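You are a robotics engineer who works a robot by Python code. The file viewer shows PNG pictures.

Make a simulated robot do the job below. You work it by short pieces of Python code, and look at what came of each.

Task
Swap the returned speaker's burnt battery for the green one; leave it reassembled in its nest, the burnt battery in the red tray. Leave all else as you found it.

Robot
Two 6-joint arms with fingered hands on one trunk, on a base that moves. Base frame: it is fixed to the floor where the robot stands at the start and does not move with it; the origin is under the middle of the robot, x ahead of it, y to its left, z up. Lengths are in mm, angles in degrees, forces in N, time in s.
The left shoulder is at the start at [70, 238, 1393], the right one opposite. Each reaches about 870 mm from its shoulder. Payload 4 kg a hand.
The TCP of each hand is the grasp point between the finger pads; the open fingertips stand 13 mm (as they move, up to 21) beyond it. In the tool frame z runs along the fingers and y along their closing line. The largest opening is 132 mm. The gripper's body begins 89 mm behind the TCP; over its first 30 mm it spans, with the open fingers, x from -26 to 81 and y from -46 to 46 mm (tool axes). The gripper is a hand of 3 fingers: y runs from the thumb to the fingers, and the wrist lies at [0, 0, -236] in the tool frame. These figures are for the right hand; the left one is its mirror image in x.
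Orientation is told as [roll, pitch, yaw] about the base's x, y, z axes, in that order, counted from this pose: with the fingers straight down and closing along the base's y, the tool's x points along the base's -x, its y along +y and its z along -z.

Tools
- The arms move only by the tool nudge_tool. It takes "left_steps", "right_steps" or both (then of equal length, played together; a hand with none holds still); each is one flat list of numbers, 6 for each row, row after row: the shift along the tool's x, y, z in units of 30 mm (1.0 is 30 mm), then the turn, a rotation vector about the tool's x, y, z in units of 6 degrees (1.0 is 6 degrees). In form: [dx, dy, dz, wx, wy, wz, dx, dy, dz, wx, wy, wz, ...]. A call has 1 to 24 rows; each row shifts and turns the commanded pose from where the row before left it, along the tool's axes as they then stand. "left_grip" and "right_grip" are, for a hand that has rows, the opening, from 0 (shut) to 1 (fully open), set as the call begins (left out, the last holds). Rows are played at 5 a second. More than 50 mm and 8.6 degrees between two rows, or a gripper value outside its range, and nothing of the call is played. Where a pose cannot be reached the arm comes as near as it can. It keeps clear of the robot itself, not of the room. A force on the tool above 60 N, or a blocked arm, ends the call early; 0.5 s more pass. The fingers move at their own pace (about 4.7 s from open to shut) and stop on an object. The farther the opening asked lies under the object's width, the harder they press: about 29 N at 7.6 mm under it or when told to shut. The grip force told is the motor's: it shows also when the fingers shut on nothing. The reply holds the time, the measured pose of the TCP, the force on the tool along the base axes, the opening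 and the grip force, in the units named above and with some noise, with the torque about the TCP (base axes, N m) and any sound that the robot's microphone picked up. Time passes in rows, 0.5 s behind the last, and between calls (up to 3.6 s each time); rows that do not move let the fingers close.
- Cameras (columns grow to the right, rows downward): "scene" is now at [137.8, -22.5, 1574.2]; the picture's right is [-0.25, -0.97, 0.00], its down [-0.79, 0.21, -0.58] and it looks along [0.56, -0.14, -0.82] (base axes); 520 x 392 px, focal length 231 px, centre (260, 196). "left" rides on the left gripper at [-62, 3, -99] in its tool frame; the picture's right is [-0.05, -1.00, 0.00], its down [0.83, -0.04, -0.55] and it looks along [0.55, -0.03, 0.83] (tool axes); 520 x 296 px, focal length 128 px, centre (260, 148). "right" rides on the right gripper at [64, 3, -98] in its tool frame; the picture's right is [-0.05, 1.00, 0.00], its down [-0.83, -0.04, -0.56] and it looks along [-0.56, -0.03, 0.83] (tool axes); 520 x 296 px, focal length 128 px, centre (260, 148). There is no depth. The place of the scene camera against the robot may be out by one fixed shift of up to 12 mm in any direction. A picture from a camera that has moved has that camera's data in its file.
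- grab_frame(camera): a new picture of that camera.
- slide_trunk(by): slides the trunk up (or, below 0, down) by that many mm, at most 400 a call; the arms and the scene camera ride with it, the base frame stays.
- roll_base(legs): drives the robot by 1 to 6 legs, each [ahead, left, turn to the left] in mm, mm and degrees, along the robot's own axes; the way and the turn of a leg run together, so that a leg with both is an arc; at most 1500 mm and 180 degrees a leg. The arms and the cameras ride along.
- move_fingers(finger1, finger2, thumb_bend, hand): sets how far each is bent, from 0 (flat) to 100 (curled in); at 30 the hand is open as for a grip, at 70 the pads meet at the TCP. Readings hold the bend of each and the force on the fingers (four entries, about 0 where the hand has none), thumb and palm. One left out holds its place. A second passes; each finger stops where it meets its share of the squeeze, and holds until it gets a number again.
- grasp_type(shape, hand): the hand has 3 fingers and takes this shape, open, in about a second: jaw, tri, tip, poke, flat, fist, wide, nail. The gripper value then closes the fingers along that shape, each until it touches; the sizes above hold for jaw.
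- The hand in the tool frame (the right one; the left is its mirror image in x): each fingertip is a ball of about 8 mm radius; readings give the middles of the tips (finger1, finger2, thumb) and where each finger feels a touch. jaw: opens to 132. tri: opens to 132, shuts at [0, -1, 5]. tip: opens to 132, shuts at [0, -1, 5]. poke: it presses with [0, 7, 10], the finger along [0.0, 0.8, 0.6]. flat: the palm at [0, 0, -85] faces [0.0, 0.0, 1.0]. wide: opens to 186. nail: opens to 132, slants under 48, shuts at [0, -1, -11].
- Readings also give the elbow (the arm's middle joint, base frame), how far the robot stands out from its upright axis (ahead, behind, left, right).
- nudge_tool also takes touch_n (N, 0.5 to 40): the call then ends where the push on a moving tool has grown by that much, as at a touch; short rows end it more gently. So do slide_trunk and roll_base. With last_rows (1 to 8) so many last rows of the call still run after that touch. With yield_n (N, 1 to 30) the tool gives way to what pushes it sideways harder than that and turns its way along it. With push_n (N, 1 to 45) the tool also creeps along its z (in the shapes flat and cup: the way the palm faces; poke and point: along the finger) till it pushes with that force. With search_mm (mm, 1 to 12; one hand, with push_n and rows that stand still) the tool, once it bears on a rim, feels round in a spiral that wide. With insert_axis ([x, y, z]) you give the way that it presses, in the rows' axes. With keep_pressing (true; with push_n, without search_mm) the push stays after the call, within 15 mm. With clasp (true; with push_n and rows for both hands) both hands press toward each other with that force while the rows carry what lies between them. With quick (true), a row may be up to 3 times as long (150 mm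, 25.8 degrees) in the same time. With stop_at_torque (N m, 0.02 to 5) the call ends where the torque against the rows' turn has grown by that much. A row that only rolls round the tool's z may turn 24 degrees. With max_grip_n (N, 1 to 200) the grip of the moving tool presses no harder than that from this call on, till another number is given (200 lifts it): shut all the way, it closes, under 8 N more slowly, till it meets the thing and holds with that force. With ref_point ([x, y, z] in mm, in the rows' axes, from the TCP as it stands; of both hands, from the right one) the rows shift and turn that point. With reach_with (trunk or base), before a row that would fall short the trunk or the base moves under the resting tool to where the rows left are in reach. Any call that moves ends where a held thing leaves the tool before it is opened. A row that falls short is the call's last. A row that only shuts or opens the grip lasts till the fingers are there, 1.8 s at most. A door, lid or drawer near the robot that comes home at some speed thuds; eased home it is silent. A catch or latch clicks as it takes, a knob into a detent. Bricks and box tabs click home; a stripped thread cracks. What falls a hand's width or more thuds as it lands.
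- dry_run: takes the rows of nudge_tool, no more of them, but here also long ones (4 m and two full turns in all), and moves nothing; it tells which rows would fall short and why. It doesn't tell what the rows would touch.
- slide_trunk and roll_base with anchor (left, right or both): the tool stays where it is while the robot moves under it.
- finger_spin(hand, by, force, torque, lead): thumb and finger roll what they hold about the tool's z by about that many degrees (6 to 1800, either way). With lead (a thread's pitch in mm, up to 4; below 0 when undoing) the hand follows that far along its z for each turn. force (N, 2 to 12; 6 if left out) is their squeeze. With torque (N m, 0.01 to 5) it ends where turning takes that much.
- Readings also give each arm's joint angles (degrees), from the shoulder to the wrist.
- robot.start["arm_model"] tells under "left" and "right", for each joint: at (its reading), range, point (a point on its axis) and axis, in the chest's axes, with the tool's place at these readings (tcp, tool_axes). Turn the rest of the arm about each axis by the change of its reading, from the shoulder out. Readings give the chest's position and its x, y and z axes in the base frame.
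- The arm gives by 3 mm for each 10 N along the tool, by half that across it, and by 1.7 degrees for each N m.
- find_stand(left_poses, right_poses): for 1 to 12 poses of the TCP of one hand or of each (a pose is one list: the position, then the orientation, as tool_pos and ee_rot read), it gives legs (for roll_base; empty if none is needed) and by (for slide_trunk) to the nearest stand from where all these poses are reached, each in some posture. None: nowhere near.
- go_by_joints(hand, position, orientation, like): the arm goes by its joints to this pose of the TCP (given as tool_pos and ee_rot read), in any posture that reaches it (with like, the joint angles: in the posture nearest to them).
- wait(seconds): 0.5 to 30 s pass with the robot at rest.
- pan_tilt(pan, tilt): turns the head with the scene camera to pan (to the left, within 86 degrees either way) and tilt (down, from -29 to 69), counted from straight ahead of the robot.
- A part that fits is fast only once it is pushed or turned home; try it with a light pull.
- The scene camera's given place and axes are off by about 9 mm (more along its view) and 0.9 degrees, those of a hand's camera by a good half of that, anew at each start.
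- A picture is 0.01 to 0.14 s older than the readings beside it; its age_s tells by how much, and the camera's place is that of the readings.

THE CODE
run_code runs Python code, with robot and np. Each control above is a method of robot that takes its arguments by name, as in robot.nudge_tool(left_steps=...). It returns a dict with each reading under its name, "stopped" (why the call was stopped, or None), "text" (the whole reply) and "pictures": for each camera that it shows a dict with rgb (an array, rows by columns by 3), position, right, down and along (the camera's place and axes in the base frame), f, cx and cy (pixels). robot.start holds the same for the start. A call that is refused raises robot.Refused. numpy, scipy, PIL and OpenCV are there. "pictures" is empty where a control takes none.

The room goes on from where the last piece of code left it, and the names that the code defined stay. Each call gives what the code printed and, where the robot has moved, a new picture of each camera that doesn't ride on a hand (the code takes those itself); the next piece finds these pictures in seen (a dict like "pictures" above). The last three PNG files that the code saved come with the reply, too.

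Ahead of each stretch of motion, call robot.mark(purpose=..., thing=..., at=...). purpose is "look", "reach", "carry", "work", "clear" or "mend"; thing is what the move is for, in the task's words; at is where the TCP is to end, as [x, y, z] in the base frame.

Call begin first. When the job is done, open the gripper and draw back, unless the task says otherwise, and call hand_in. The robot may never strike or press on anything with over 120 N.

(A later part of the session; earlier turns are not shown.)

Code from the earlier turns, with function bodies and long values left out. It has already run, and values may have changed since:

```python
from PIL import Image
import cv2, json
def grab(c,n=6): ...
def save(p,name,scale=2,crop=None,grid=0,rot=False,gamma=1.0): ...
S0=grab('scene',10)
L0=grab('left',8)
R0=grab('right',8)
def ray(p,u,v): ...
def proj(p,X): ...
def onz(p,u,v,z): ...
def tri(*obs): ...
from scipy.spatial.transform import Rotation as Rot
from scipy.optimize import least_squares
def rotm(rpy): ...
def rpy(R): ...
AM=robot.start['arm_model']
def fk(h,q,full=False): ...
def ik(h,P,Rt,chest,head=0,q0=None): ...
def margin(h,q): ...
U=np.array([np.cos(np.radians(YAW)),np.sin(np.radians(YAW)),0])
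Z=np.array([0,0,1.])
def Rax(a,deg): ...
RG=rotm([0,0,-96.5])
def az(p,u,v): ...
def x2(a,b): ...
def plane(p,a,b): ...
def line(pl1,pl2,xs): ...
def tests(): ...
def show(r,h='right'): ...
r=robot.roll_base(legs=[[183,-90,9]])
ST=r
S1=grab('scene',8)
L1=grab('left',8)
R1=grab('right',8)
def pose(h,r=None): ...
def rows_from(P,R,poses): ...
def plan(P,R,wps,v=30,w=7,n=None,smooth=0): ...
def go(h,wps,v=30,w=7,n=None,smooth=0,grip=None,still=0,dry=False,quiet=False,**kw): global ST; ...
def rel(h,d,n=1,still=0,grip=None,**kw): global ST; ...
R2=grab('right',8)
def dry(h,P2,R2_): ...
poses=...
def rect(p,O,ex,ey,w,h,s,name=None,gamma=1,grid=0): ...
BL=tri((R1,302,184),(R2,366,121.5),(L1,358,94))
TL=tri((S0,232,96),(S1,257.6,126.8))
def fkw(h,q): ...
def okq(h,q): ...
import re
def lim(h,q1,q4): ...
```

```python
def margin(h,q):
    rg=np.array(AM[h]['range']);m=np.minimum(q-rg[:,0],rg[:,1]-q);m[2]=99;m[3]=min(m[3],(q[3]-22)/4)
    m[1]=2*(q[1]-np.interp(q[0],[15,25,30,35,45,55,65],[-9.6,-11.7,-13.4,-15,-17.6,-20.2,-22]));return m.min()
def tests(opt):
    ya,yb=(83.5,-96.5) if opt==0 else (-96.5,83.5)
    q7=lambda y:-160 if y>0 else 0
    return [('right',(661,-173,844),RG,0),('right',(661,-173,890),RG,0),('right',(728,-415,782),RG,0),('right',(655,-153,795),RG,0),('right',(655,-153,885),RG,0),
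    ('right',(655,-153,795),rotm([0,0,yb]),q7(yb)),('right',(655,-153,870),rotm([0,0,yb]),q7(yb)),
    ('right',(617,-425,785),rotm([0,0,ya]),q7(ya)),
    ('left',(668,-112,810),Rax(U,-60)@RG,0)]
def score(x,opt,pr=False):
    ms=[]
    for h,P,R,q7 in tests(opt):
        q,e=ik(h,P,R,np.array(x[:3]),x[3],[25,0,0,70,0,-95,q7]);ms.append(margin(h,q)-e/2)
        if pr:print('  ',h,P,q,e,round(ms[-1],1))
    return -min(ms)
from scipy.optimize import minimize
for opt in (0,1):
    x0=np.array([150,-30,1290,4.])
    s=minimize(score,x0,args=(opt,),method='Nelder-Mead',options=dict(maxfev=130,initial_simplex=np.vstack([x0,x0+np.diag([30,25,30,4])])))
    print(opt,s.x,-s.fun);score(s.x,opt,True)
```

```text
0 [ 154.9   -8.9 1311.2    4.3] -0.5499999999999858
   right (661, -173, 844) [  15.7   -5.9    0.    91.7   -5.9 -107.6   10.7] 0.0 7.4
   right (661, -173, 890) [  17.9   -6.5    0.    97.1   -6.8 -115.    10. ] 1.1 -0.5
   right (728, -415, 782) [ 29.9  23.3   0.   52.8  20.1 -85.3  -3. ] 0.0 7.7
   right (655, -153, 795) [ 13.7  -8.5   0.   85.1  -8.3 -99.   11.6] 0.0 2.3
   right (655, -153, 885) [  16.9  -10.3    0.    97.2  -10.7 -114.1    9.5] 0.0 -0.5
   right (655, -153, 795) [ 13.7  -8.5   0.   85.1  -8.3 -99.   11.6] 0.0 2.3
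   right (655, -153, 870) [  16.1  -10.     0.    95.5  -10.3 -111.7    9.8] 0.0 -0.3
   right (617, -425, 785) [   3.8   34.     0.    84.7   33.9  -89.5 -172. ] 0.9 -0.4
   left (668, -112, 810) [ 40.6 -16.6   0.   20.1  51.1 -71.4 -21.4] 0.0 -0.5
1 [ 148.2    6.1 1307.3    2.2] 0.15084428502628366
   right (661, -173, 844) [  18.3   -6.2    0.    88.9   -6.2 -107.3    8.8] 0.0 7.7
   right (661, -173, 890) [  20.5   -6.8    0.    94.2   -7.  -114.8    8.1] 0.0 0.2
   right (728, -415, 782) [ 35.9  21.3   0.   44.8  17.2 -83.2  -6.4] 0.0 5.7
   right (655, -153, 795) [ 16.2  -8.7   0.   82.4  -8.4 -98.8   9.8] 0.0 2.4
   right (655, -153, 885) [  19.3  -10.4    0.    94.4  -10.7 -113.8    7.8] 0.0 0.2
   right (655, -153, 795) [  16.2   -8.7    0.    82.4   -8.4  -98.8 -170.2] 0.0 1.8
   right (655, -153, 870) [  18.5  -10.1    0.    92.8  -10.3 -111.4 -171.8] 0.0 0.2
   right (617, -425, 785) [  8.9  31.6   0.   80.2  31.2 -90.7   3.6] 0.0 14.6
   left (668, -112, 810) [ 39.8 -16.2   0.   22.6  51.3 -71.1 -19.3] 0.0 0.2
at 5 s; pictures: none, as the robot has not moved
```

```python
for x in [(175,-15,1393,7),(165,-20,1393,7),(180,-10,1393,6),(160,-15,1350,7)]:
    print(x);score(x,0,True)
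    for z in (1330,1300,1270):
        best=[]
        for t in (55,65,75):
            for yw in (0,10,20):
                q,e=ik('left',(668,-112,812),Rax(Z,yw)@Rax(U,-t)@RG,np.array([x[0],x[1],z]),x[3],[35,-10,0,40,40,-75,-20]);best.append((round(margin('left',q)-e/2,1),t,yw,q))
        q,e=ik('right',(661,-173,860),RG,np.array([x[0],x[1],z]),x[3])
        print('   left z',z,max(best,key=lambda b:b[0]),'right',q,e)
```

```text
(175, -15, 1393, 7)
   right (661, -173, 844) [  8.9  -3.2   0.   86.   -3.2 -95.   13.7] 0.0 12.7
   right (661, -173, 890) [   9.4   -3.7    0.    93.7   -3.7 -103.2   13.3] 0.0 11.8
   right (728, -415, 782) [ 27.1  23.1   0.   40.9  21.6 -71.4  -4.8] 0.0 4.7
   right (655, -153, 795) [  9.1  -5.7   0.   76.6  -5.6 -85.9  14.8] 0.0 7.9
   right (655, -153, 885) [   8.7   -7.2    0.    93.3   -7.3 -102.1   13.1] 0.0 4.8
   right (655, -153, 795) [  9.1  -5.7   0.   76.6  -5.6 -85.9  14.8] 0.0 7.9
   right (655, -153, 870) [  8.4  -6.9   0.   91.   -6.9 -99.5  13.4] 0.0 5.3
   right (617, -425, 785) [  -2.2   31.4    0.    77.3   31.6  -76.7 -172. ] 8.5 -4.2
   left (668, -112, 810) [ 38.5 -17.3   0.   10.7  52.2 -62.3 -31.3] 35.5 -20.6
   left z 1330 (np.float64(-5.7), 75, 10, array([ 37.2, -15.1,   0. ,  10.7,  72.5, -67.6, -37.4])) right [  10.5   -4.     0.    98.4   -4.1 -109.    12.9] 0.0
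   left z 1300 (np.float64(-5.6), 65, 0, array([ 34.8, -17.7,   0. ,  28.8,  52.2, -77.1, -20.9])) right [  12.    -4.2    0.   102.    -4.5 -114.1   12.5] 0.0
   left z 1270 (np.float64(-1.1), 75, 0, array([ 37.2, -16.1,   0. ,  23.5,  63.6, -80.4, -25.9])) right [  12.1   -5.2    0.   105.    -6.  -115.    11.9] 18.1
(165, -20, 1393, 7)
   right (661, -173, 844) [ 10.8  -3.7   0.   83.5  -3.6 -94.5  13.9] 0.0 11.8
   right (661, -173, 890) [  11.3   -4.1    0.    91.2   -4.1 -102.7   13.4] 0.0 10.9
   right (728, -415, 782) [ 30.3  22.2   0.   36.3  20.3 -69.9  -5.4] 0.0 3.6
   right (655, -153, 795) [ 11.2  -6.    0.   73.9  -5.9 -85.3  15.2] 0.0 7.3
   right (655, -153, 885) [  10.6   -7.5    0.    90.9   -7.5 -101.6   13.4] 0.0 4.1
   right (655, -153, 795) [ 11.2  -6.    0.   73.9  -5.9 -85.3  15.2] 0.0 7.3
   right (655, -153, 870) [ 10.4  -7.3   0.   88.5  -7.2 -99.   13.7] 0.0 4.7
   right (617, -425, 785) [  -0.4   30.1    0.    76.2   30.1  -77.3 -172. ] 10.5 -5.2
   left (668, -112, 810) [ 39.1 -16.8   0.   10.7  52.3 -62.4 -31.1] 40.5 -23.1
   left z 1330 (np.float64(-5.1), 55, 0, array([ 39.9, -18.8,   0. ,  20.2,  44. , -69.8, -19.8])) right [  12.3   -4.5    0.    95.9   -4.6 -108.4   13. ] 0.0
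   left z 1300 (np.float64(-1.0), 65, 0, array([ 41.1, -16.8,   0. ,  17.8,  55.3, -74.3, -25. ])) right [  13.8   -4.8    0.    99.6   -5.  -113.5   12.6] 0.0
   left z 1270 (np.float64(-3.9), 75, 0, array([ 44.4, -15.3,   0. ,  10.7,  66.6, -77.9, -31.3])) right [  14.3   -5.6    0.   102.5   -6.3 -115.    12. ] 15.3
(180, -10, 1393, 6)
   right (661, -173, 844) [  8.5  -3.8   0.   86.4  -3.8 -95.1  12.7] 0.0 11.5
   right (661, -173, 890) [   9.1   -4.3    0.    94.    -4.4 -103.3   12.2] 0.0 10.6
   right (728, -415, 782) [ 27.4  22.6   0.   40.7  21.1 -71.4  -5.4] 0.0 4.7
   right (655, -153, 795) [  8.7  -6.2   0.   77.   -6.1 -85.9  13.9] 0.0 6.8
   right (655, -153, 885) [   8.3   -7.9    0.    93.7   -8.  -102.1   12. ] 0.0 3.4
   right (655, -153, 795) [  8.7  -6.2   0.   77.   -6.1 -85.9  13.9] 0.0 6.8
   right (655, -153, 870) [  8.   -7.6   0.   91.3  -7.6 -99.5  12.3] 0.0 4.0
   right (617, -425, 785) [  -2.3   31.     0.    78.    30.9  -77.  -172. ] 12.1 -6.0
   left (668, -112, 810) [ 38.1 -16.9   0.   10.7  52.9 -62.1 -31.6] 31.0 -18.3
   left z 1330 (np.float64(-3.5), 75, 10, array([ 36.8, -14.8,   0. ,  10.7,  73.4, -67.5, -37.9])) right [  10.2   -4.7    0.    98.7   -4.9 -109.    11.8] 0.0
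   left z 1300 (np.float64(-6.5), 75, 0, array([ 41.2, -15.1,   0. ,  10.7,  67. , -75.6, -34.2])) right [  11.7   -5.     0.   102.4   -5.4 -114.2   11.3] 0.0
   left z 1270 (np.float64(-3.5), 75, 0, array([ 32.8, -16.1,   0. ,  31.2,  62.5, -81.7, -22.8])) right [  11.8   -6.1    0.   105.4   -7.1 -115.    10.5] 18.1
(160, -15, 1350, 7)
   right (661, -173, 844) [  12.    -3.1    0.    89.8   -3.1 -102.    13.5] 0.0 12.9
   right (661, -173, 890) [  13.5   -3.5    0.    96.3   -3.6 -109.9   13.1] 0.0 5.1
   right (728, -415, 782) [ 26.8  24.6   0.   49.1  22.2 -79.2  -2.6] 0.0 6.8
   right (655, -153, 795) [ 11.1  -5.8   0.   81.9  -5.7 -93.2  14.3] 0.0 7.6
   right (655, -153, 885) [  12.7   -7.2    0.    96.1   -7.4 -108.9   12.7] 0.0 4.8
   right (655, -153, 795) [ 11.1  -5.8   0.   81.9  -5.7 -93.2  14.3] 0.0 7.6
   right (655, -153, 870) [  12.1   -7.     0.    94.1   -7.1 -106.3   13. ] 0.0 5.3
   right (617, -425, 785) [  -0.1   34.4    0.    81.    34.7  -82.6 -171.6] 0.0 0.4
   left (668, -112, 810) [ 42.3 -17.6   0.   10.7  52.  -65.5 -27.9] 21.0 -13.3
   left z 1330 (np.float64(-4.0), 55, 0, array([ 45.1, -19. ,   0. ,  10.7,  46.6, -65.9, -22.8])) right [  13.1   -3.4    0.    95.    -3.5 -108.2   13.2] 0.0
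   left z 1300 (np.float64(-1.6), 75, 10, array([ 34.4, -15.6,   0. ,  21.8,  68.7, -70.8, -28.9])) right [  14.5   -3.6    0.    98.7   -3.8 -113.3   12.9] 0.0
   left z 1270 (np.float64(-5.8), 75, 0, array([ 44.6, -15.8,   0. ,  10.7,  66.5, -77.1, -30.9])) right [  15.1   -4.2    0.   101.6   -4.7 -115.    12.5] 14.7
at 5 s; pictures: none, as the robot has not moved
```

```python
for x in [(190,-45,1393,9.4),(195,-40,1393,9.4),(200,-45,1393,10.5)]:
    print(x);score(x,0,True)
    for z in (1360,1340,1320):
        best=[]
        for t in (55,62,70,78):
            for yw in (0,10,20):
                q,e=ik('left',(668,-108,812),Rax(Z,yw)@Rax(U,-t)@RG,np.array([x[0],x[1],z]),x[3],[35,-10,0,40,40,-75,-20]);best.append((round(margin('left',q)-e/2,1),t,yw,q))
        q,e=ik('right',(661,-173,860),RG,np.array([x[0],x[1],z]),x[3])
        print('   left z',z,max(best,key=lambda b:b[0]),'right',q,e)
```

```text
(190, -45, 1393, 9.4)
   right (661, -173, 844) [  5.4  -5.6   0.   90.1  -5.5 -95.6  15.9] 0.0 8.1
   right (661, -173, 890) [   6.    -6.3    0.    97.7   -6.4 -103.8   15. ] 0.0 6.6
   right (728, -415, 782) [ 17.5  24.2   0.   54.9  23.8 -75.4   1.8] 0.0 8.2
   right (655, -153, 795) [  5.6  -7.8   0.   80.5  -7.8 -86.4  17.2] 0.0 3.6
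   right (655, -153, 885) [   5.4  -10.1    0.    97.   -10.3 -102.4   14.7] 0.0 -1.0
   right (655, -153, 795) [  5.6  -7.8   0.   80.5  -7.8 -86.4  17.2] 0.0 3.6
   right (655, -153, 870) [  5.1  -9.7   0.   94.6  -9.8 -99.8  15.1] 0.0 -0.2
   right (617, -425, 785) [  -7.7   32.1    0.    82.7   32.9  -76.3 -168.1] 0.0 3.9
   left (668, -112, 810) [ 38.1 -16.4   0.   10.7  51.4 -65.1 -33. ] 28.3 -17.0
   left z 1360 (np.float64(-2.6), 55, 0, array([ 40.2, -17.6,   0. ,  13.5,  45.6, -67.9, -26.6])) right [   6.1   -6.4    0.    98.2   -6.5 -104.3   15. ] 0.0
   left z 1340 (np.float64(-3.4), 62, 0, array([ 41.6, -16.2,   0. ,  10.7,  53.6, -71.2, -31. ])) right [   6.7   -6.7    0.   101.    -7.  -107.8   14.6] 0.0
   left z 1320 (np.float64(-2.8), 78, 10, array([ 36.7, -13.5,   0. ,  10.7,  74. , -73.4, -39.3])) right [   7.6   -7.1    0.   103.6   -7.5 -111.3   14.1] 0.0
(195, -40, 1393, 9.4)
   right (661, -173, 844) [  4.3  -5.    0.   91.4  -5.  -95.9  15.8] 0.0 9.2
   right (661, -173, 890) [   5.    -5.7    0.    99.    -5.8 -104.    15. ] 0.0 7.8
   right (728, -415, 782) [ 16.4  24.9   0.   56.   24.7 -75.5   1.8] 0.0 8.5
   right (655, -153, 795) [  4.5  -7.4   0.   81.9  -7.3 -86.7  16.9] 0.0 4.5
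   right (655, -153, 885) [   4.3   -9.5    0.    98.3   -9.7 -102.7   14.5] 0.0 0.1
   right (655, -153, 795) [  4.5  -7.4   0.   81.9  -7.3 -86.7  16.9] 0.0 4.5
   right (655, -153, 870) [   4.1   -9.2    0.    96.    -9.2 -100.1   14.9] 0.0 0.9
   right (617, -425, 785) [  -8.8   33.     0.    83.1   33.8  -75.6 -168. ] 0.0 4.0
   left (668, -112, 810) [ 37.7 -16.9   0.   10.7  51.3 -64.8 -33.1] 26.1 -15.9
   left z 1360 (np.float64(-3.8), 78, 20, array([ 31.1, -13.8,   0. ,  10.7,  81.8, -64.7, -45.4])) right [   5.    -5.7    0.    99.4   -5.9 -104.6   14.9] 0.0
   left z 1340 (np.float64(-2.3), 62, 0, array([ 37.3, -16.8,   0. ,  18.2,  51.3, -73.2, -28. ])) right [   5.7   -6.     0.   102.3   -6.3 -108.1   14.6] 0.0
   left z 1320 (np.float64(-0.9), 78, 10, array([ 30.8, -14.1,   0. ,  21.4,  71.1, -74.6, -34.3])) right [   6.6   -6.4    0.   104.9   -6.8 -111.6   14.1] 0.0
(200, -45, 1393, 10.5)
   right (661, -173, 844) [  2.8  -4.7   0.   93.2  -4.7 -96.1  16.7] 0.0 9.8
   right (661, -173, 890) [   3.5   -5.4    0.   100.7   -5.5 -104.3   16. ] 0.0 8.5
   right (728, -415, 782) [ 13.5  26.1   0.   59.4  26.1 -75.9   3.6] 0.0 9.3
   right (655, -153, 795) [  3.1  -7.2   0.   83.7  -7.1 -86.9  17.8] 0.0 4.9
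   right (655, -153, 885) [   3.    -9.3    0.   100.    -9.6 -102.9   15.4] 0.0 0.5
   right (655, -153, 795) [  3.1  -7.2   0.   83.7  -7.1 -86.9  17.8] 0.0 4.9
   right (655, -153, 870) [   2.7   -9.     0.    97.6   -9.1 -100.3   15.8] 0.0 1.3
   right (617, -425, 785) [ -11.4   34.3    0.    85.1   35.   -74.7 -165.9] 0.0 6.1
   left (668, -112, 810) [ 37.5 -17.2   0.   10.7  50.6 -65.3 -33.4] 25.3 -15.8
   left z 1360 (np.float64(-3.5), 78, 20, array([ 30.9, -14. ,   0. ,  10.7,  80.9, -65.3, -45.5])) right [   3.6   -5.4    0.   101.1   -5.6 -104.9   15.9] 0.0
   left z 1340 (np.float64(-4.0), 62, 0, array([ 35.9, -17.2,   0. ,  20.5,  50.1, -74.4, -27.4])) right [   4.3   -5.7    0.   104.    -6.  -108.4   15.6] 0.0
   left z 1320 (np.float64(-2.2), 78, 10, array([ 29.9, -14.5,   0. ,  22.8,  70. , -75.5, -33.7])) right [   5.2   -6.     0.   106.6   -6.5 -111.9   15.1] 0.0
at 5 s; pictures: none, as the robot has not moved
```

```python
OBS={}
R0['tool']=pose('right',robot.start);L0['tool']=pose('left',robot.start)
R1['tool']=pose('right',r);L1['tool']=pose('left',r);R2['tool']=pose('right')
robot.mark(purpose='reach',thing='speaker cover',at=[661,-173,844])
ST=robot.roll_base(legs=[[6,32,0.7]]);show(ST);print(ST['robot x, y, heading'],ST['chest position'])
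go('right',[((660,-171,890),RG)],w=8)
print(ST['right_joint angles'])
R3=grab('right',8);S3=grab('scene',8);L3=grab('left',8)
save(R3,'r.png',2.5,grid=20)
```

```text
t 6.3 stop None | pos [633.1, -172.4, 933.3] rot [0.1, -0.2, -47.1] F [0.1, 0.1, 0.1] T [-0.01, -0.01, 0.02] gap 131.8 gf 0.1 ff [0.0, 0.1, 0.0, 0.0, 0.1, 0.1]
[195.9, -39.4, 9.9] [193.9, -39.2, 1392.4]
t 8.8 stop None | pos [660.9, -170.9, 888.9] rot [-0.2, -0.1, -96.5] F [0.0, 0.2, -0.1] T [0.01, -0.03, -0.01] gap 131.8 gf 0.0 ff [0.1, 0.0, 0.0, 0.0, 0.0, 0.0]
     right joints allow a turn about the tool's z of : [150.0, -180.0]
[4.5, -5.7, 0.0, 99.9, -5.9, -104.4, 15.4]
at 9 s; pictures: scene, r.png
```

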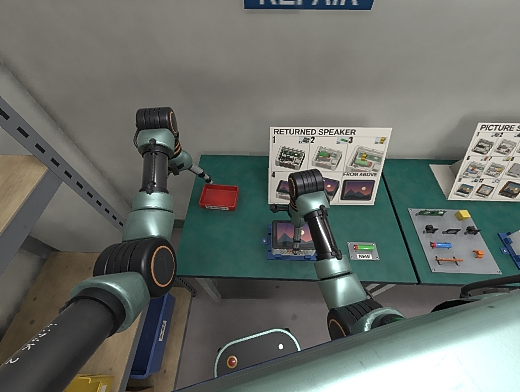

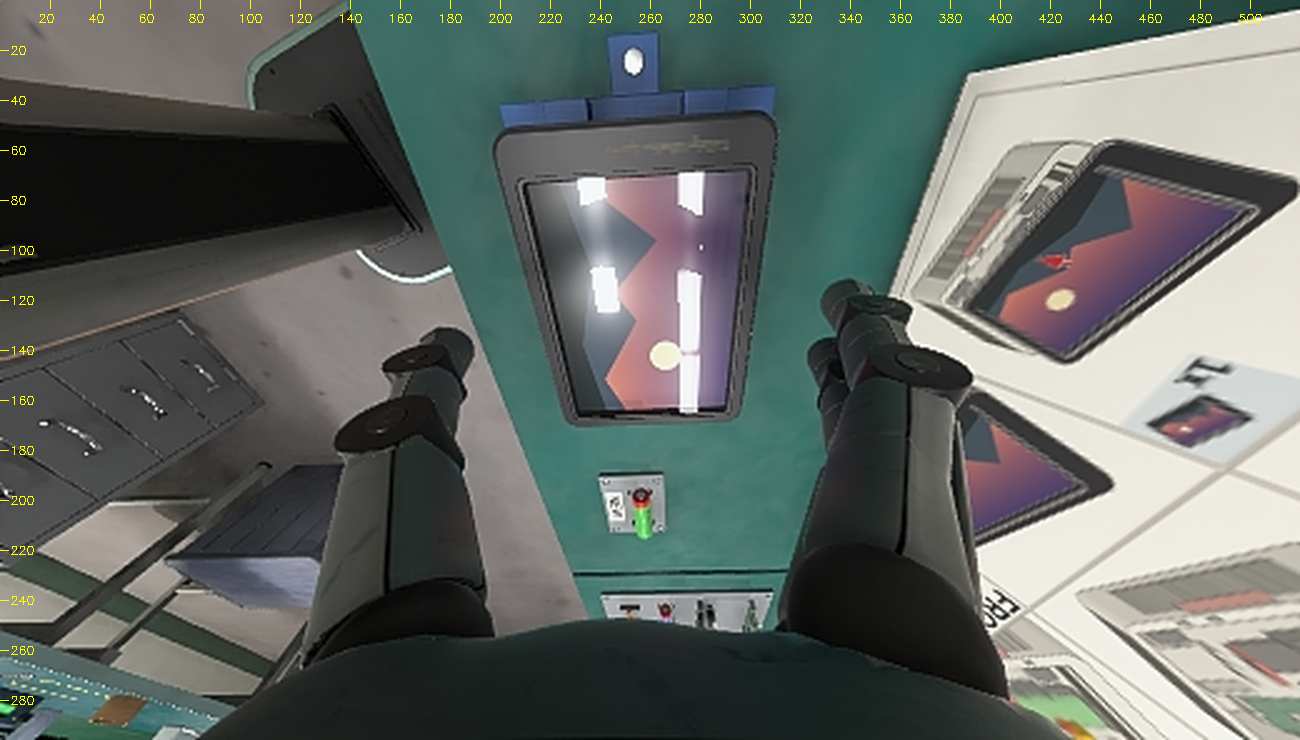

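```python
R3['tool']=pose('right');L3['tool']=pose('left')
save(R3,'r.png',7,(185,5,325,175),grid=10,gamma=.8)
save(R2,'r2.png',8,(220,10,360,160),grid=10,gamma=.8)
def tile(items,name,scale=10,grid=5):
    ims=[]
    for it in items:
        save(it[0],'_t.png',it[2] if len(it)>2 else scale,it[1],grid=grid);ims.append(np.array(Image.open('_t.png')))
    import os;os.remove('_t.png')
    H=max(i.shape[0] for i in ims)
    Image.fromarray(np.hstack([np.pad(i,((0,H-i.shape[0]),(0,4),(0,0))) for i in ims])).save(name)
tile([(R1,(132,60,204,120),8),(R2,(180,136,225,182)),(R3,(234,184,272,220))],'t.png')
```

```text
at 9 s; pictures: r.png, r2.png, t.png
```

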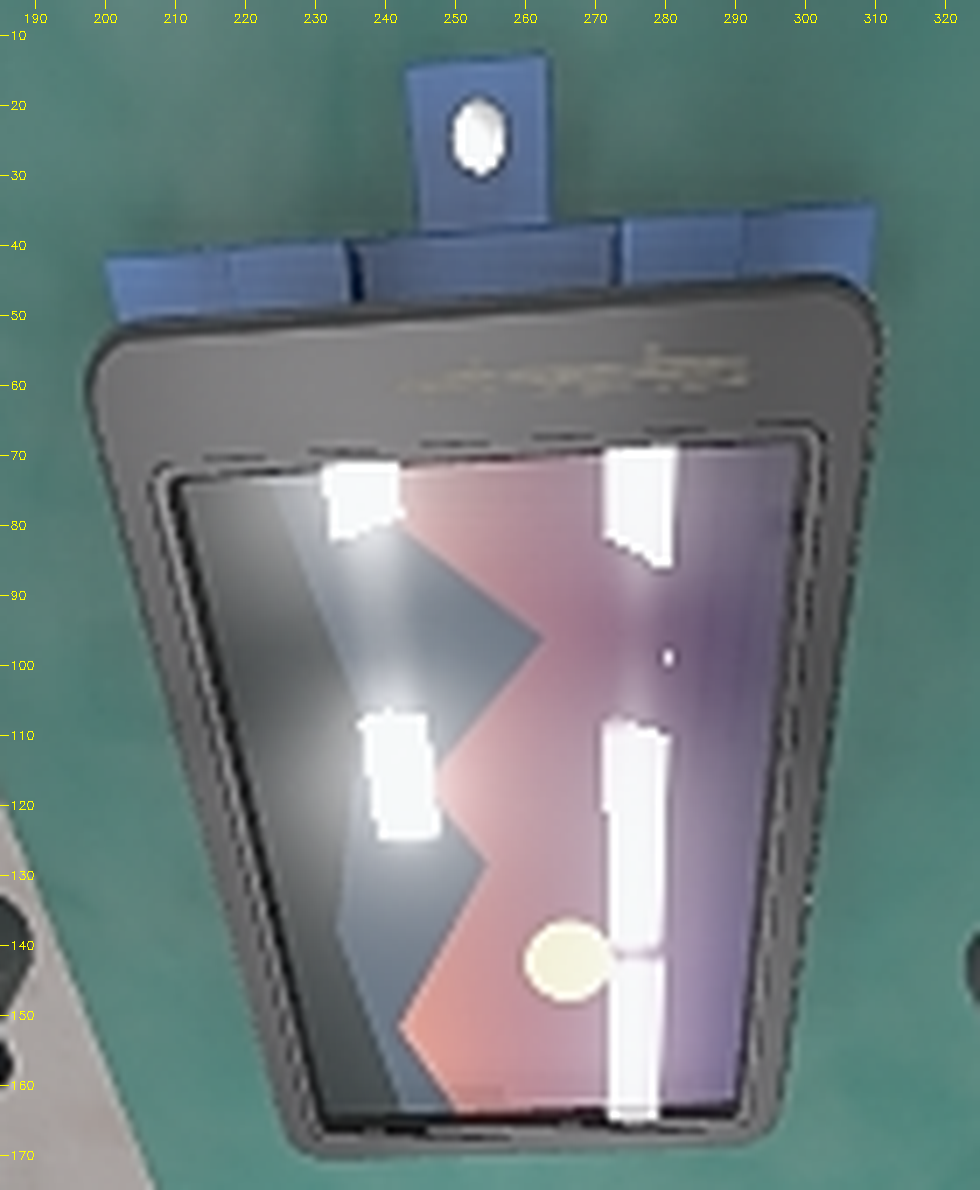

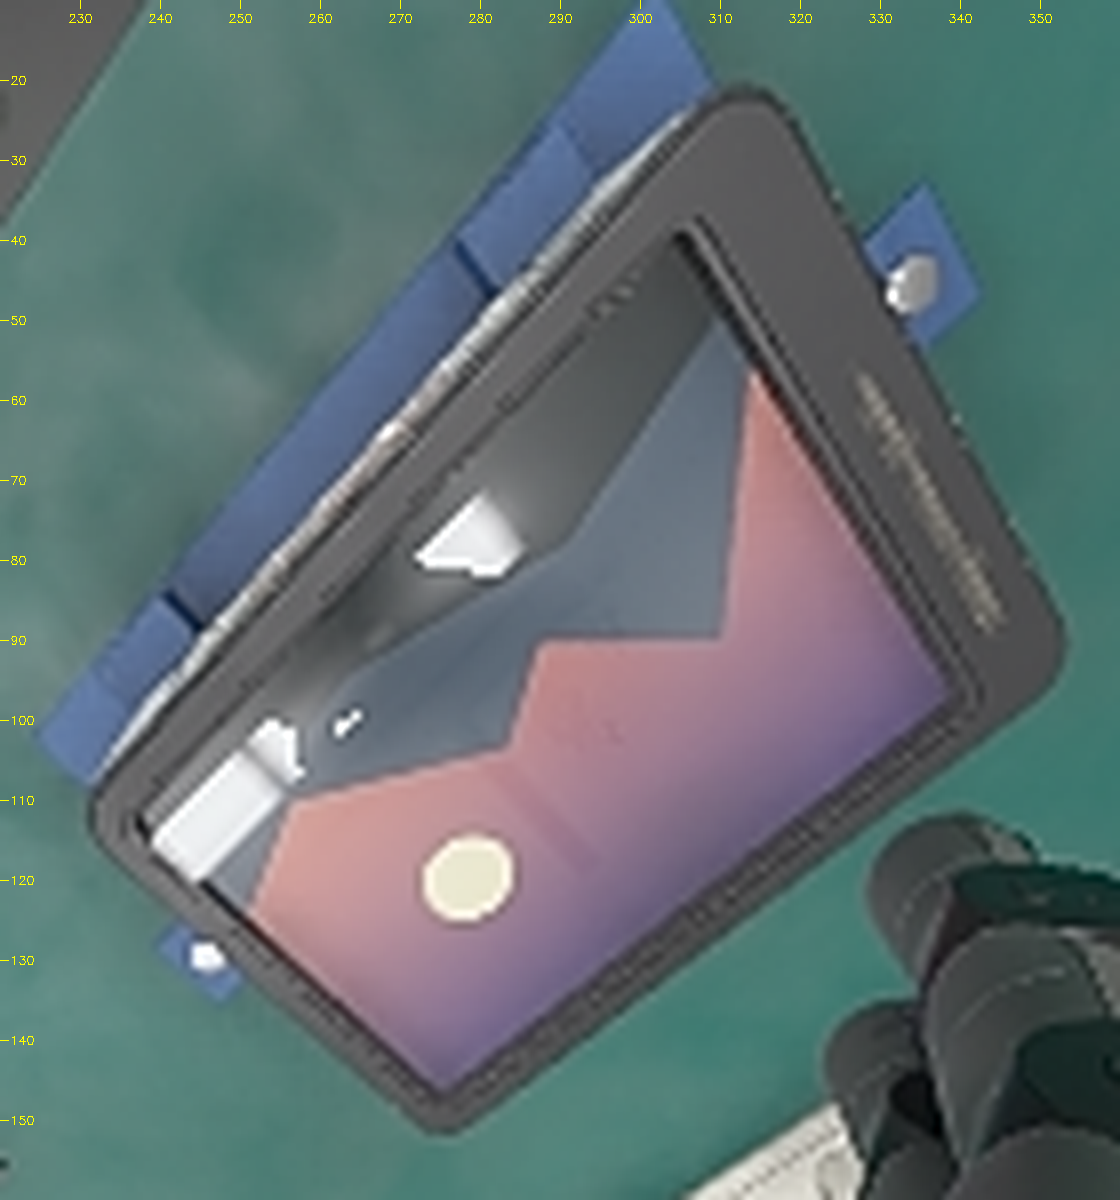

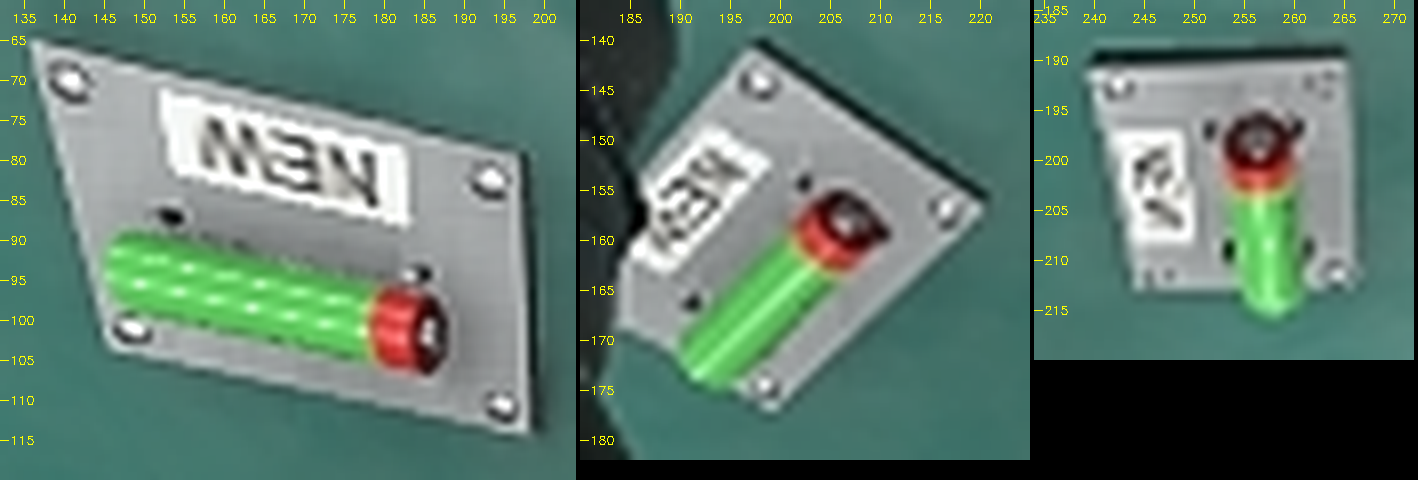

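```python
PICS={'R0':R0,'R1':R1,'R2':R2,'R3':R3,'L0':L0,'L1':L1}
OBS={'R0':dict(sun=(279,212.7),peak1=(301.2,212.7),screwR=(254,191.6),plNL=(217.3,178.5),plNR=(186.7,177.6),plFL=(219.5,190.4),nestNR=(259.5,176.9),valley2=(275.5,204.6),valley1=(293.7,207.8),tc=(443,166.5)),
'R1':dict(sun=(282.6,147.3),peak1=(313.3,152),valley1=(306.6,139.8),peak2=(296.5,143.2),valley2=(281.2,128.6),screwR=(247.3,122.3),plNR=(141,70.2),plNL=(193.2,82.3),plFL=(194.8,110.7),plFR=(148.5,101),nestNR=(260.2,89.8),BL=(302,184.2),tc=(498,114.5)),
'R2':dict(sun=(278.6,119.7),peak1=(310,89.8),valley1=(287.3,89.8),peak2=(283.7,103.2),valley2=(256.8,110),screwL=(334,45.5),screwR=(245.8,129.5),plNL=(198.1,144.2),plFL=(216.7,156.8),plFR=(198.5,174.5),nestNR=(224,102)),
'R3':dict(sun=(266.2,142.3),peak1=(262.7,96.2),peak2=(254.6,128.3),valley2=(241.8,151.7),screwL=(253.4,24.5),plNL=(242.4,192.5),plFL=(262.8,192.2),plFR=(264,211.3),plNR=(246.3,211.8),BL=(387.5,29.3)),
'L0':dict(screwL=(340.7,69.3),peak1=(395.7,74),valley1=(398.2,89.3),peak2=(409,85),valley2=(416.5,99.8),plNL=(440,116),plNR=(467.5,121.2),plFL=(461,94.7),plFR=(490.3,100.7),tc=(198,106.5)),
'L1':dict(screwL=(315,146.5),BL=(358,94),tc=(206.3,151.5))}
def corr(p,c,dp=None):
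    P,R=p['tool'];q=dict(p);dR=R@Rot.from_rotvec(np.radians(c[3:6])).as_matrix()@R.T
    q['position']=p['position']+R@c[:3]
    if dp is not None:
        q['position']=q['position']+dp[:3];dR=Rot.from_rotvec(np.radians(dp[3:])).as_matrix()@dR
    for k in ('right','down','along'):q[k]=dR@p[k]
    q['f']=p['f']*(1+c[6]/100);return q
TIP=[((12,74.3,5),[(328.25,121.25),(330,116.25),(334.4,113),(339.4,111.6)]),((-12,74.2,4.6),[(322.9,143.1),(324.75,138.1),(329.4,135.4)])]
def BA(usetips=0.5,pr=True):
    names=sorted({k for o in OBS.values() for k in o});pk=list(OBS)
    X0=np.array([tri(*[(PICS[p],*OBS[p][n]) for p in OBS if n in OBS[p]])[0] for n in names])
    def f(x,pr=False):
        C={'R':x[:7],'L':x[7:14]};D=x[14:14+6*len(pk)].reshape(-1,6);X=x[14+6*len(pk):].reshape(-1,3);res=[]
        for i,p in enumerate(pk):
            q=corr(PICS[p],C[p[0]],D[i])
            e=np.array([proj(q,X[names.index(n)])-uv for n,uv in OBS[p].items()]);res.append(e.ravel()/0.3)
            if pr:print(p,np.abs(e).max().round(2),np.sqrt((e**2).mean()).round(2))
        q=corr(R2,C['R']);P,R=R2['tool']
        for c,uvs in TIP:
            e=[]
            for uv in uvs:
                o,d=ray(q,*uv);e.append(np.linalg.norm(np.cross(P+R@np.array(c)-o,d))-8.2)
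            res.append(np.array(e)*usetips)
            if pr:print('tip',np.array(e))
        sg=np.array([3,3,3,.4,.4,.4,.5])
        return np.concatenate(res+[x[:7]/sg,x[7:14]/sg,(D/np.array([.3,.3,.3,.06,.06,.06])).ravel()])
    s=least_squares(f,np.r_[np.zeros(14+6*len(pk)),X0.ravel()],loss='soft_l1',f_scale=2)
    f(s.x,pr);sd=np.sqrt(np.diag(np.linalg.inv(s.jac.T@s.jac)))
    X=dict(zip(names,s.x[14+6*len(pk):].reshape(-1,3)))
    with np.printoptions(precision=2):print('R',s.x[:7],'+-',sd[:7],'\nL',s.x[7:14])
    if pr:
        for n in X:print(n,X[n])
    return s.x[:7],s.x[7:14],X
CR,CL,XP=BA(0.0);CR,CL,XP=BA(0.7)
```

```text
R0 0.68 0.21
R1 0.98 0.26
R2 0.5 0.17
R3 0.21 0.12
L0 0.32 0.17
L1 0.45 0.32
tip [0.6 1.6 1.7 1.7]
tip [0.6 2.4 2.9]
R [-4.54  3.67 -0.32  0.08  0.05  0.18  0.08] +- [0.86 0.7  2.28 0.15 0.13 0.13 0.4 ] 
L [-1.92  0.57  0.28  0.67  0.42  0.23 -0.17]
BL [ 827.9 -104.7  783. ]
nestNR [ 582.4 -253.5  783.1]
peak1 [ 670.8 -142.8  839.3]
peak2 [ 654.8 -179.3  839.2]
plFL [ 634.8 -379.7  783.1]
plFR [ 625.1 -464.9  783.4]
plNL [ 583.2 -374.   782.6]
plNR [ 573.4 -458.   784.1]
screwL [671.5 -73.7 781.6]
screwR [ 648.  -274.2  782.2]
sun [ 666.6 -202.6  839.5]
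tc [577.6 248.2 774.1]
valley1 [ 646.3 -163.4  839.3]
valley2 [ 629.9 -212.6  839.1]
R0 0.69 0.2
R1 0.99 0.26
R2 0.5 0.17
R3 0.2 0.11
L0 0.32 0.17
L1 0.47 0.32
tip [-0.5  0.1  0.3  0.6]
tip [-0.6  0.7  1.3]
R [-5.    3.69 -2.64  0.09  0.07  0.21  0.  ] +- [0.79 0.67 1.24 0.15 0.13 0.13 0.4 ] 
L [-2.09  0.01 -1.82  0.66  0.45  0.25 -0.24]
BL [ 828.  -105.1  785.5]
nestNR [ 582.5 -253.6  785.7]
peak1 [ 670.8 -143.1  841.9]
peak2 [ 654.9 -179.5  841.8]
plFL [ 634.9 -379.7  785.7]
plFR [ 625.1 -464.8  786. ]
plNL [ 583.2 -374.   785.2]
plNR [ 573.5 -458.   786.8]
screwL [671.6 -74.  784.3]
screwR [ 648.  -274.3  784.8]
sun [ 666.6 -202.7  842.1]
tc [577.9 247.7 776.7]
valley1 [ 646.4 -163.6  841.9]
valley2 [ 630.  -212.7  841.7]
at 9 s; pictures: none, as the robot has not moved
```

```python
def C(p): return corr(p,CR)
def CLf(p): return corr(p,CL)
d=XP['screwL']-XP['screwR'];print('yaw',np.degrees(np.arctan2(d[1],d[0]))-90,(XP['screwL']+XP['screwR'])/2)
YAW=-6.6
U=np.array([np.cos(np.radians(YAW)),np.sin(np.radians(YAW)),0]);V=np.array([-U[1],U[0],0]);RG=rotm([0,0,YAW-90])
O=np.array([659.8,-174.1,0])
def W(u,v,z): return O+u*U+v*V+z*Z
def T(P): d=np.array(P,float)-O;return np.array([d@U,d@V,d[2]])
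def ticks(a,s,x0,dx,y0,dy,step=10):
    a=np.ascontiguousarray(a);H,Wd=a.shape[:2]
    for val in range(-1000,1200,step):
        x=int(round((val-x0)*dx*s));y=int(round((val-y0)*dy*s))
        if 0<=x<Wd:
            cv2.line(a,(x,0),(x,7),(255,255,0),1);cv2.line(a,(x,H-8),(x,H),(255,255,0),1);cv2.putText(a,str(val),(x-10,19),0,0.35,(255,255,0),1)
        if 0<=y<H:
            cv2.line(a,(0,y),(7,y),(255,255,0),1);cv2.line(a,(Wd-8,y),(Wd,y),(255,255,0),1);cv2.putText(a,str(val),(9,y+4),0,0.35,(255,255,0),1)
    return a
def top(p,z,u0,u1,v0,v1,s=4,gamma=.8,step=10):
    return ticks(rect(p,W(u1,v1,z),-V,-U,v1-v0,u1-u0,s,gamma=gamma),s,v1,-1,u1,-1,step)
def front(p,u,v0,v1,z0,z1,s=4,gamma=.8,step=10):
    return ticks(rect(p,W(u,v1,z1),-V,-Z,v1-v0,z1-z0,s,gamma=gamma),s,v1,-1,z1,-1,step)
def side(p,v,u0,u1,z0,z1,s=4,gamma=.8,step=10):
    return ticks(rect(p,W(u1,v,z1),-U,-Z,u1-u0,z1-z0,s,gamma=gamma),s,u1,-1,z1,-1,step)
def out(a,n): Image.fromarray(a).save(n)
ims=[top(p,845,-70,70,-90,90) for p in (C(R1),C(R2),C(R3),CLf(L0))]
out(np.vstack([np.hstack(ims[:2]),np.hstack(ims[2:])]),'a.png')
out(np.vstack([side(CLf(L0),76,-90,90,770,860,6),front(C(R0),-54,-90,90,770,860,6)]),'b.png')
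for p in (C(R0),C(R1),C(R2),C(R3),CLf(L0),CLf(L3)):print(T(p['position']))
save(L3,'l.png',8,(320,90,470,200),grid=10,gamma=.8)
P,R=pose('right');print([proj(CLf(L3),P+R@np.array(t)) for t in ST['right_fingertips']])
```

```text
yaw -6.713840544530356 [ 659.8 -174.1  784.6]
[-333.2 -101.7 1039.1]
[-106.7  -97.1 1039.4]
[ -63.6    4.5 1034.9]
[  6.9  62.5 990.9]
[ -14.4  275.7 1099.5]
[ 140.1  367.4 1100.4]
[array([398.8, 158. ]), array([407.2, 161.3]), array([354.7, 198.1])]
at 9 s; pictures: a.png, b.png, l.png
```

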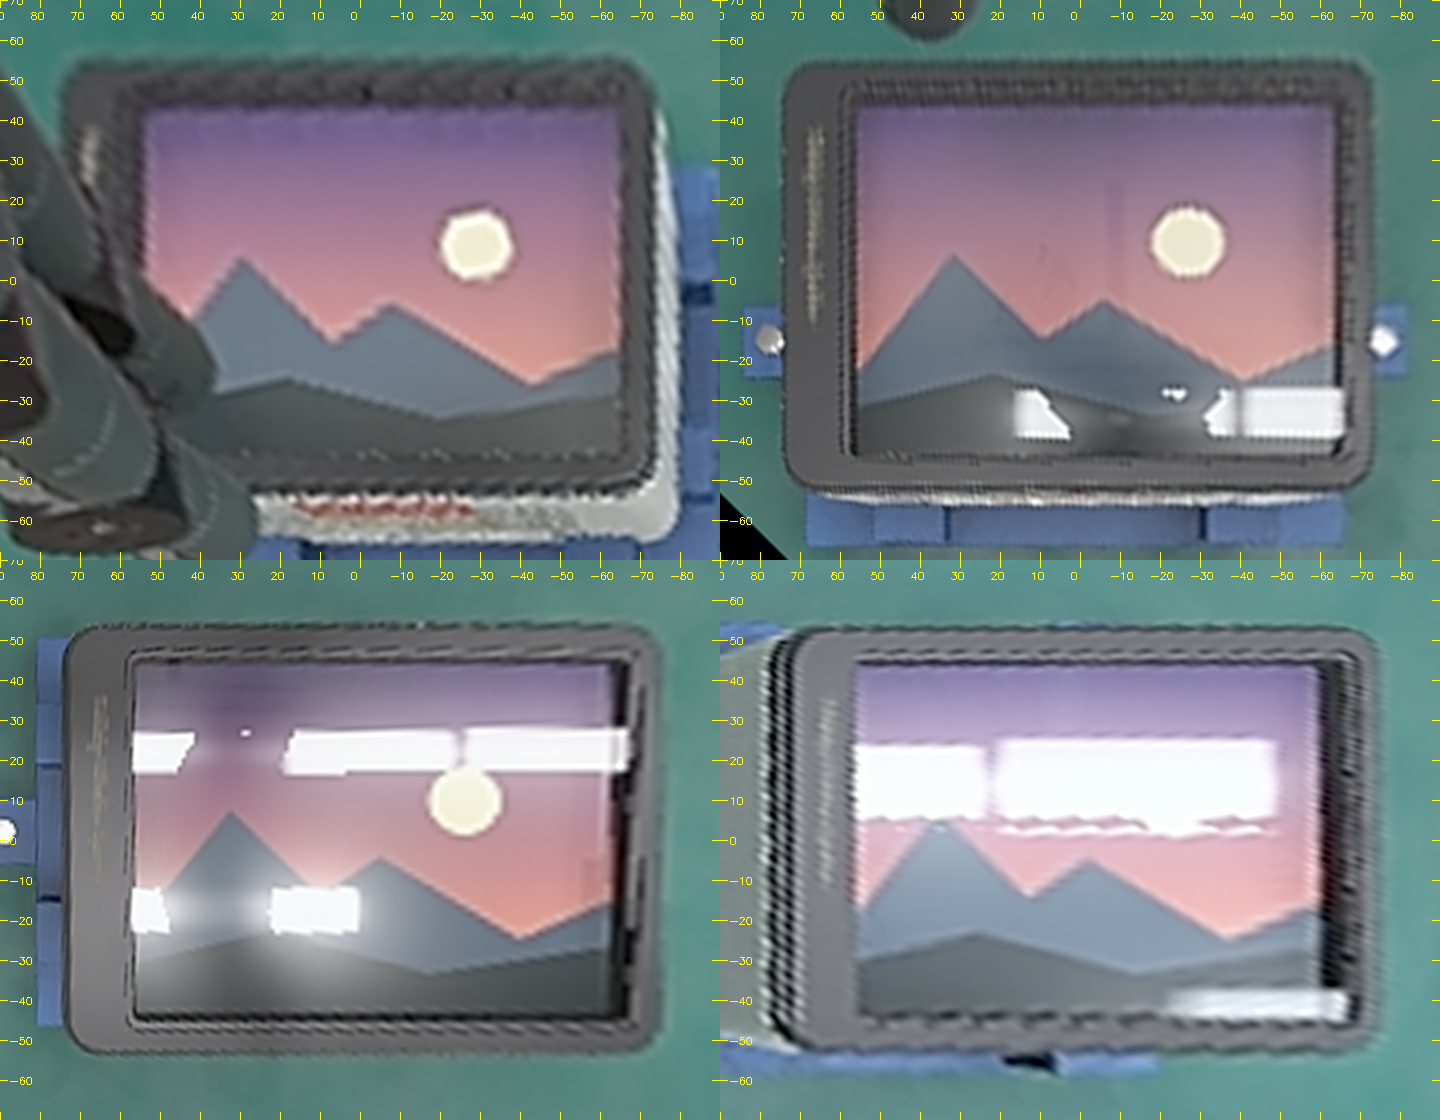

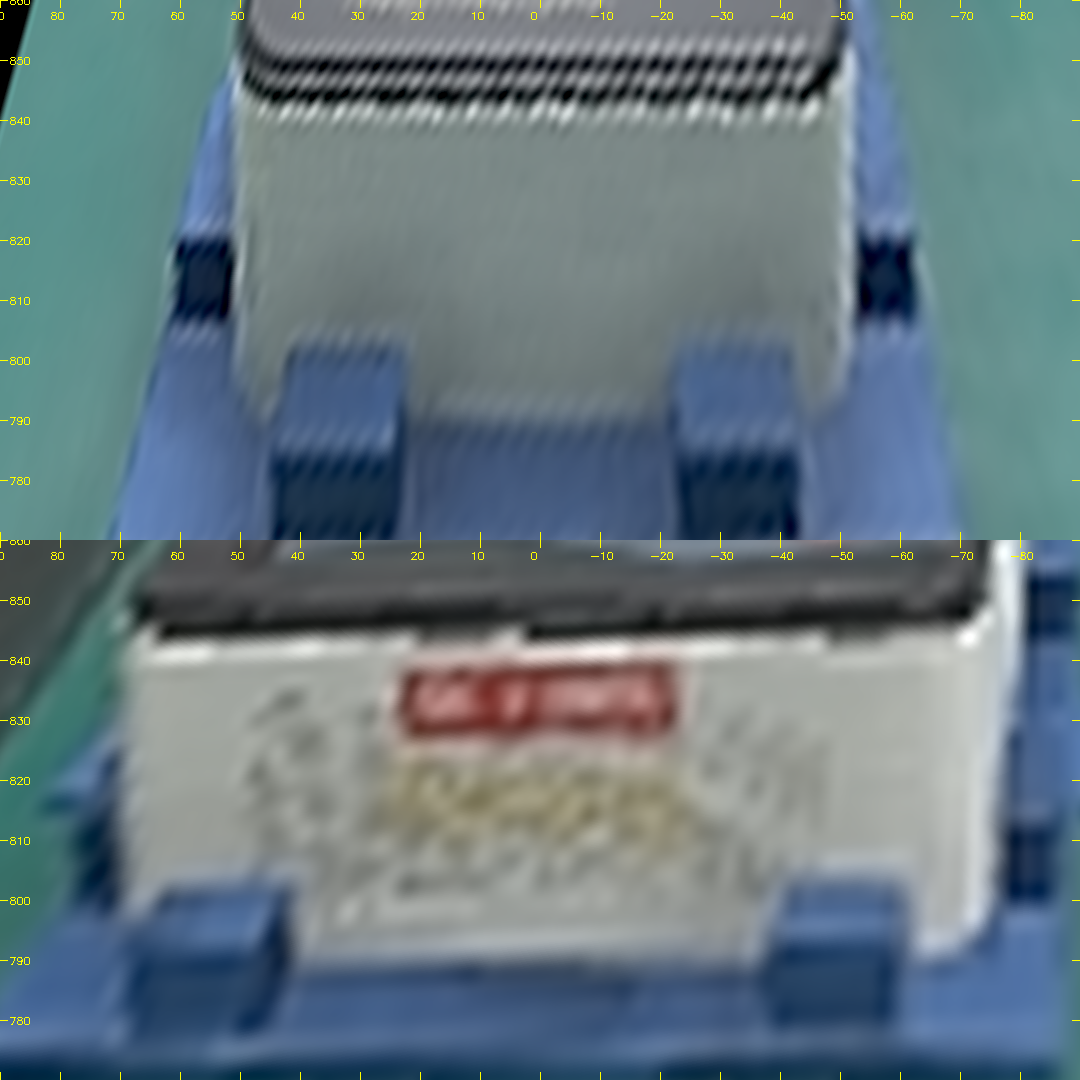

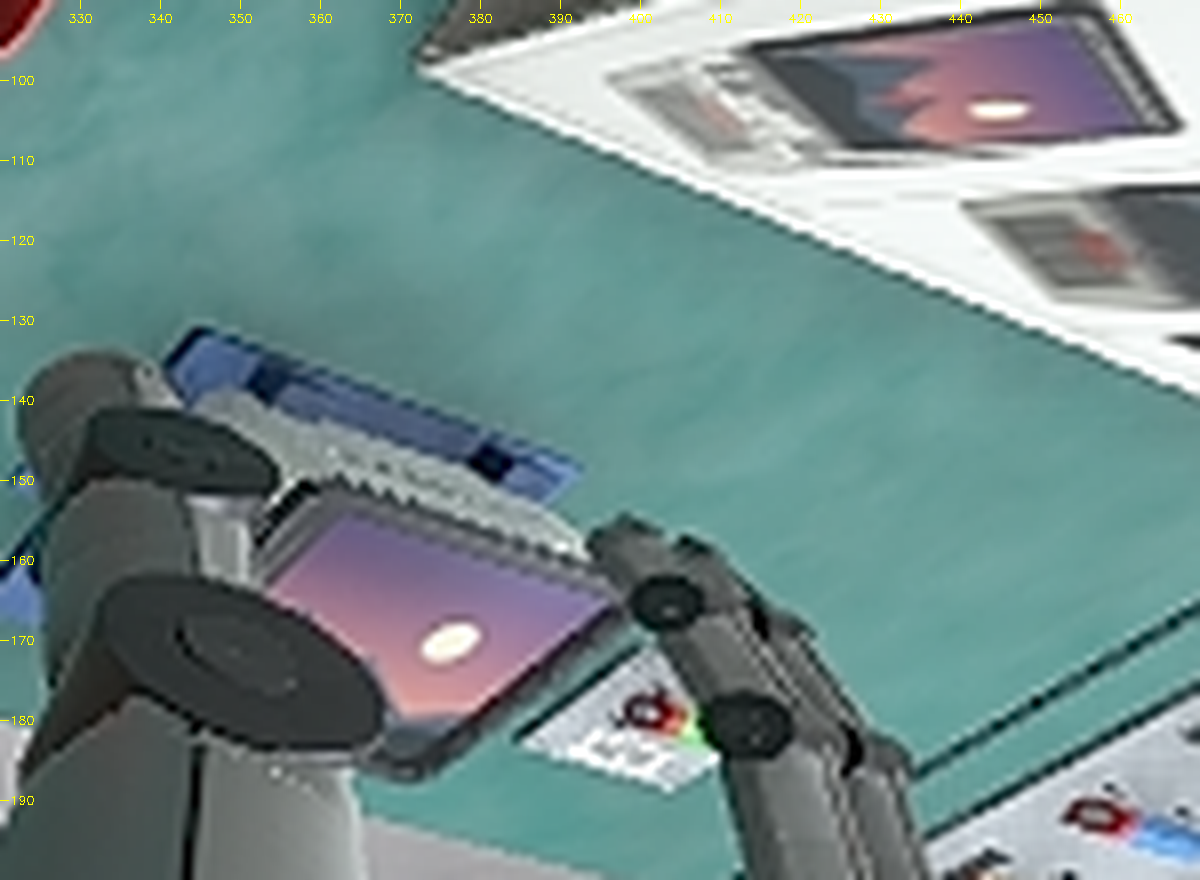

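```python
robot.mark(purpose='reach',thing='speaker cover',at=list(W(0.5,0,852)))
go('right',[(W(0.7,0,853),RG)],v=7,grip=0.885)
print(ST['right_fingertips'],ST['right_bend'],T(pose('right')[0]))
def G(n=6):
    p=grab('right',n);p['tool']=pose('right');return p
def GL(n=6):
    p=grab('left',n);p['tool']=pose('left');return p
R4=G();L4=GL()
save(R4,'r.png',4,(130,0,400,200),grid=10,gamma=.8);save(L4,'l.png',8,(320,110,440,210),grid=10,gamma=.8)
```

```text
t 10.5 stop None | pos [660.0, -173.2, 853.4] rot [0.1, 0.0, -96.9] F [-0.3, 0.6, -0.2] T [0.0, 0.0, 0.03] gap 116.5 gf 0.1 ff [0.0, 0.1, 0.1, 0.1, 0.0, 0.0]
     right joints allow a turn about the tool's z of : [150.0, -180.0]
[[11.8, 65.7, 4.8], [-12.1, 65.4, 4.7], [-0.1, -68.3, 4.2]] [35.0, 35.0, 35.0] [  0.1   0.9 853.4]
at 10 s; pictures: scene, r.png, l.png
```

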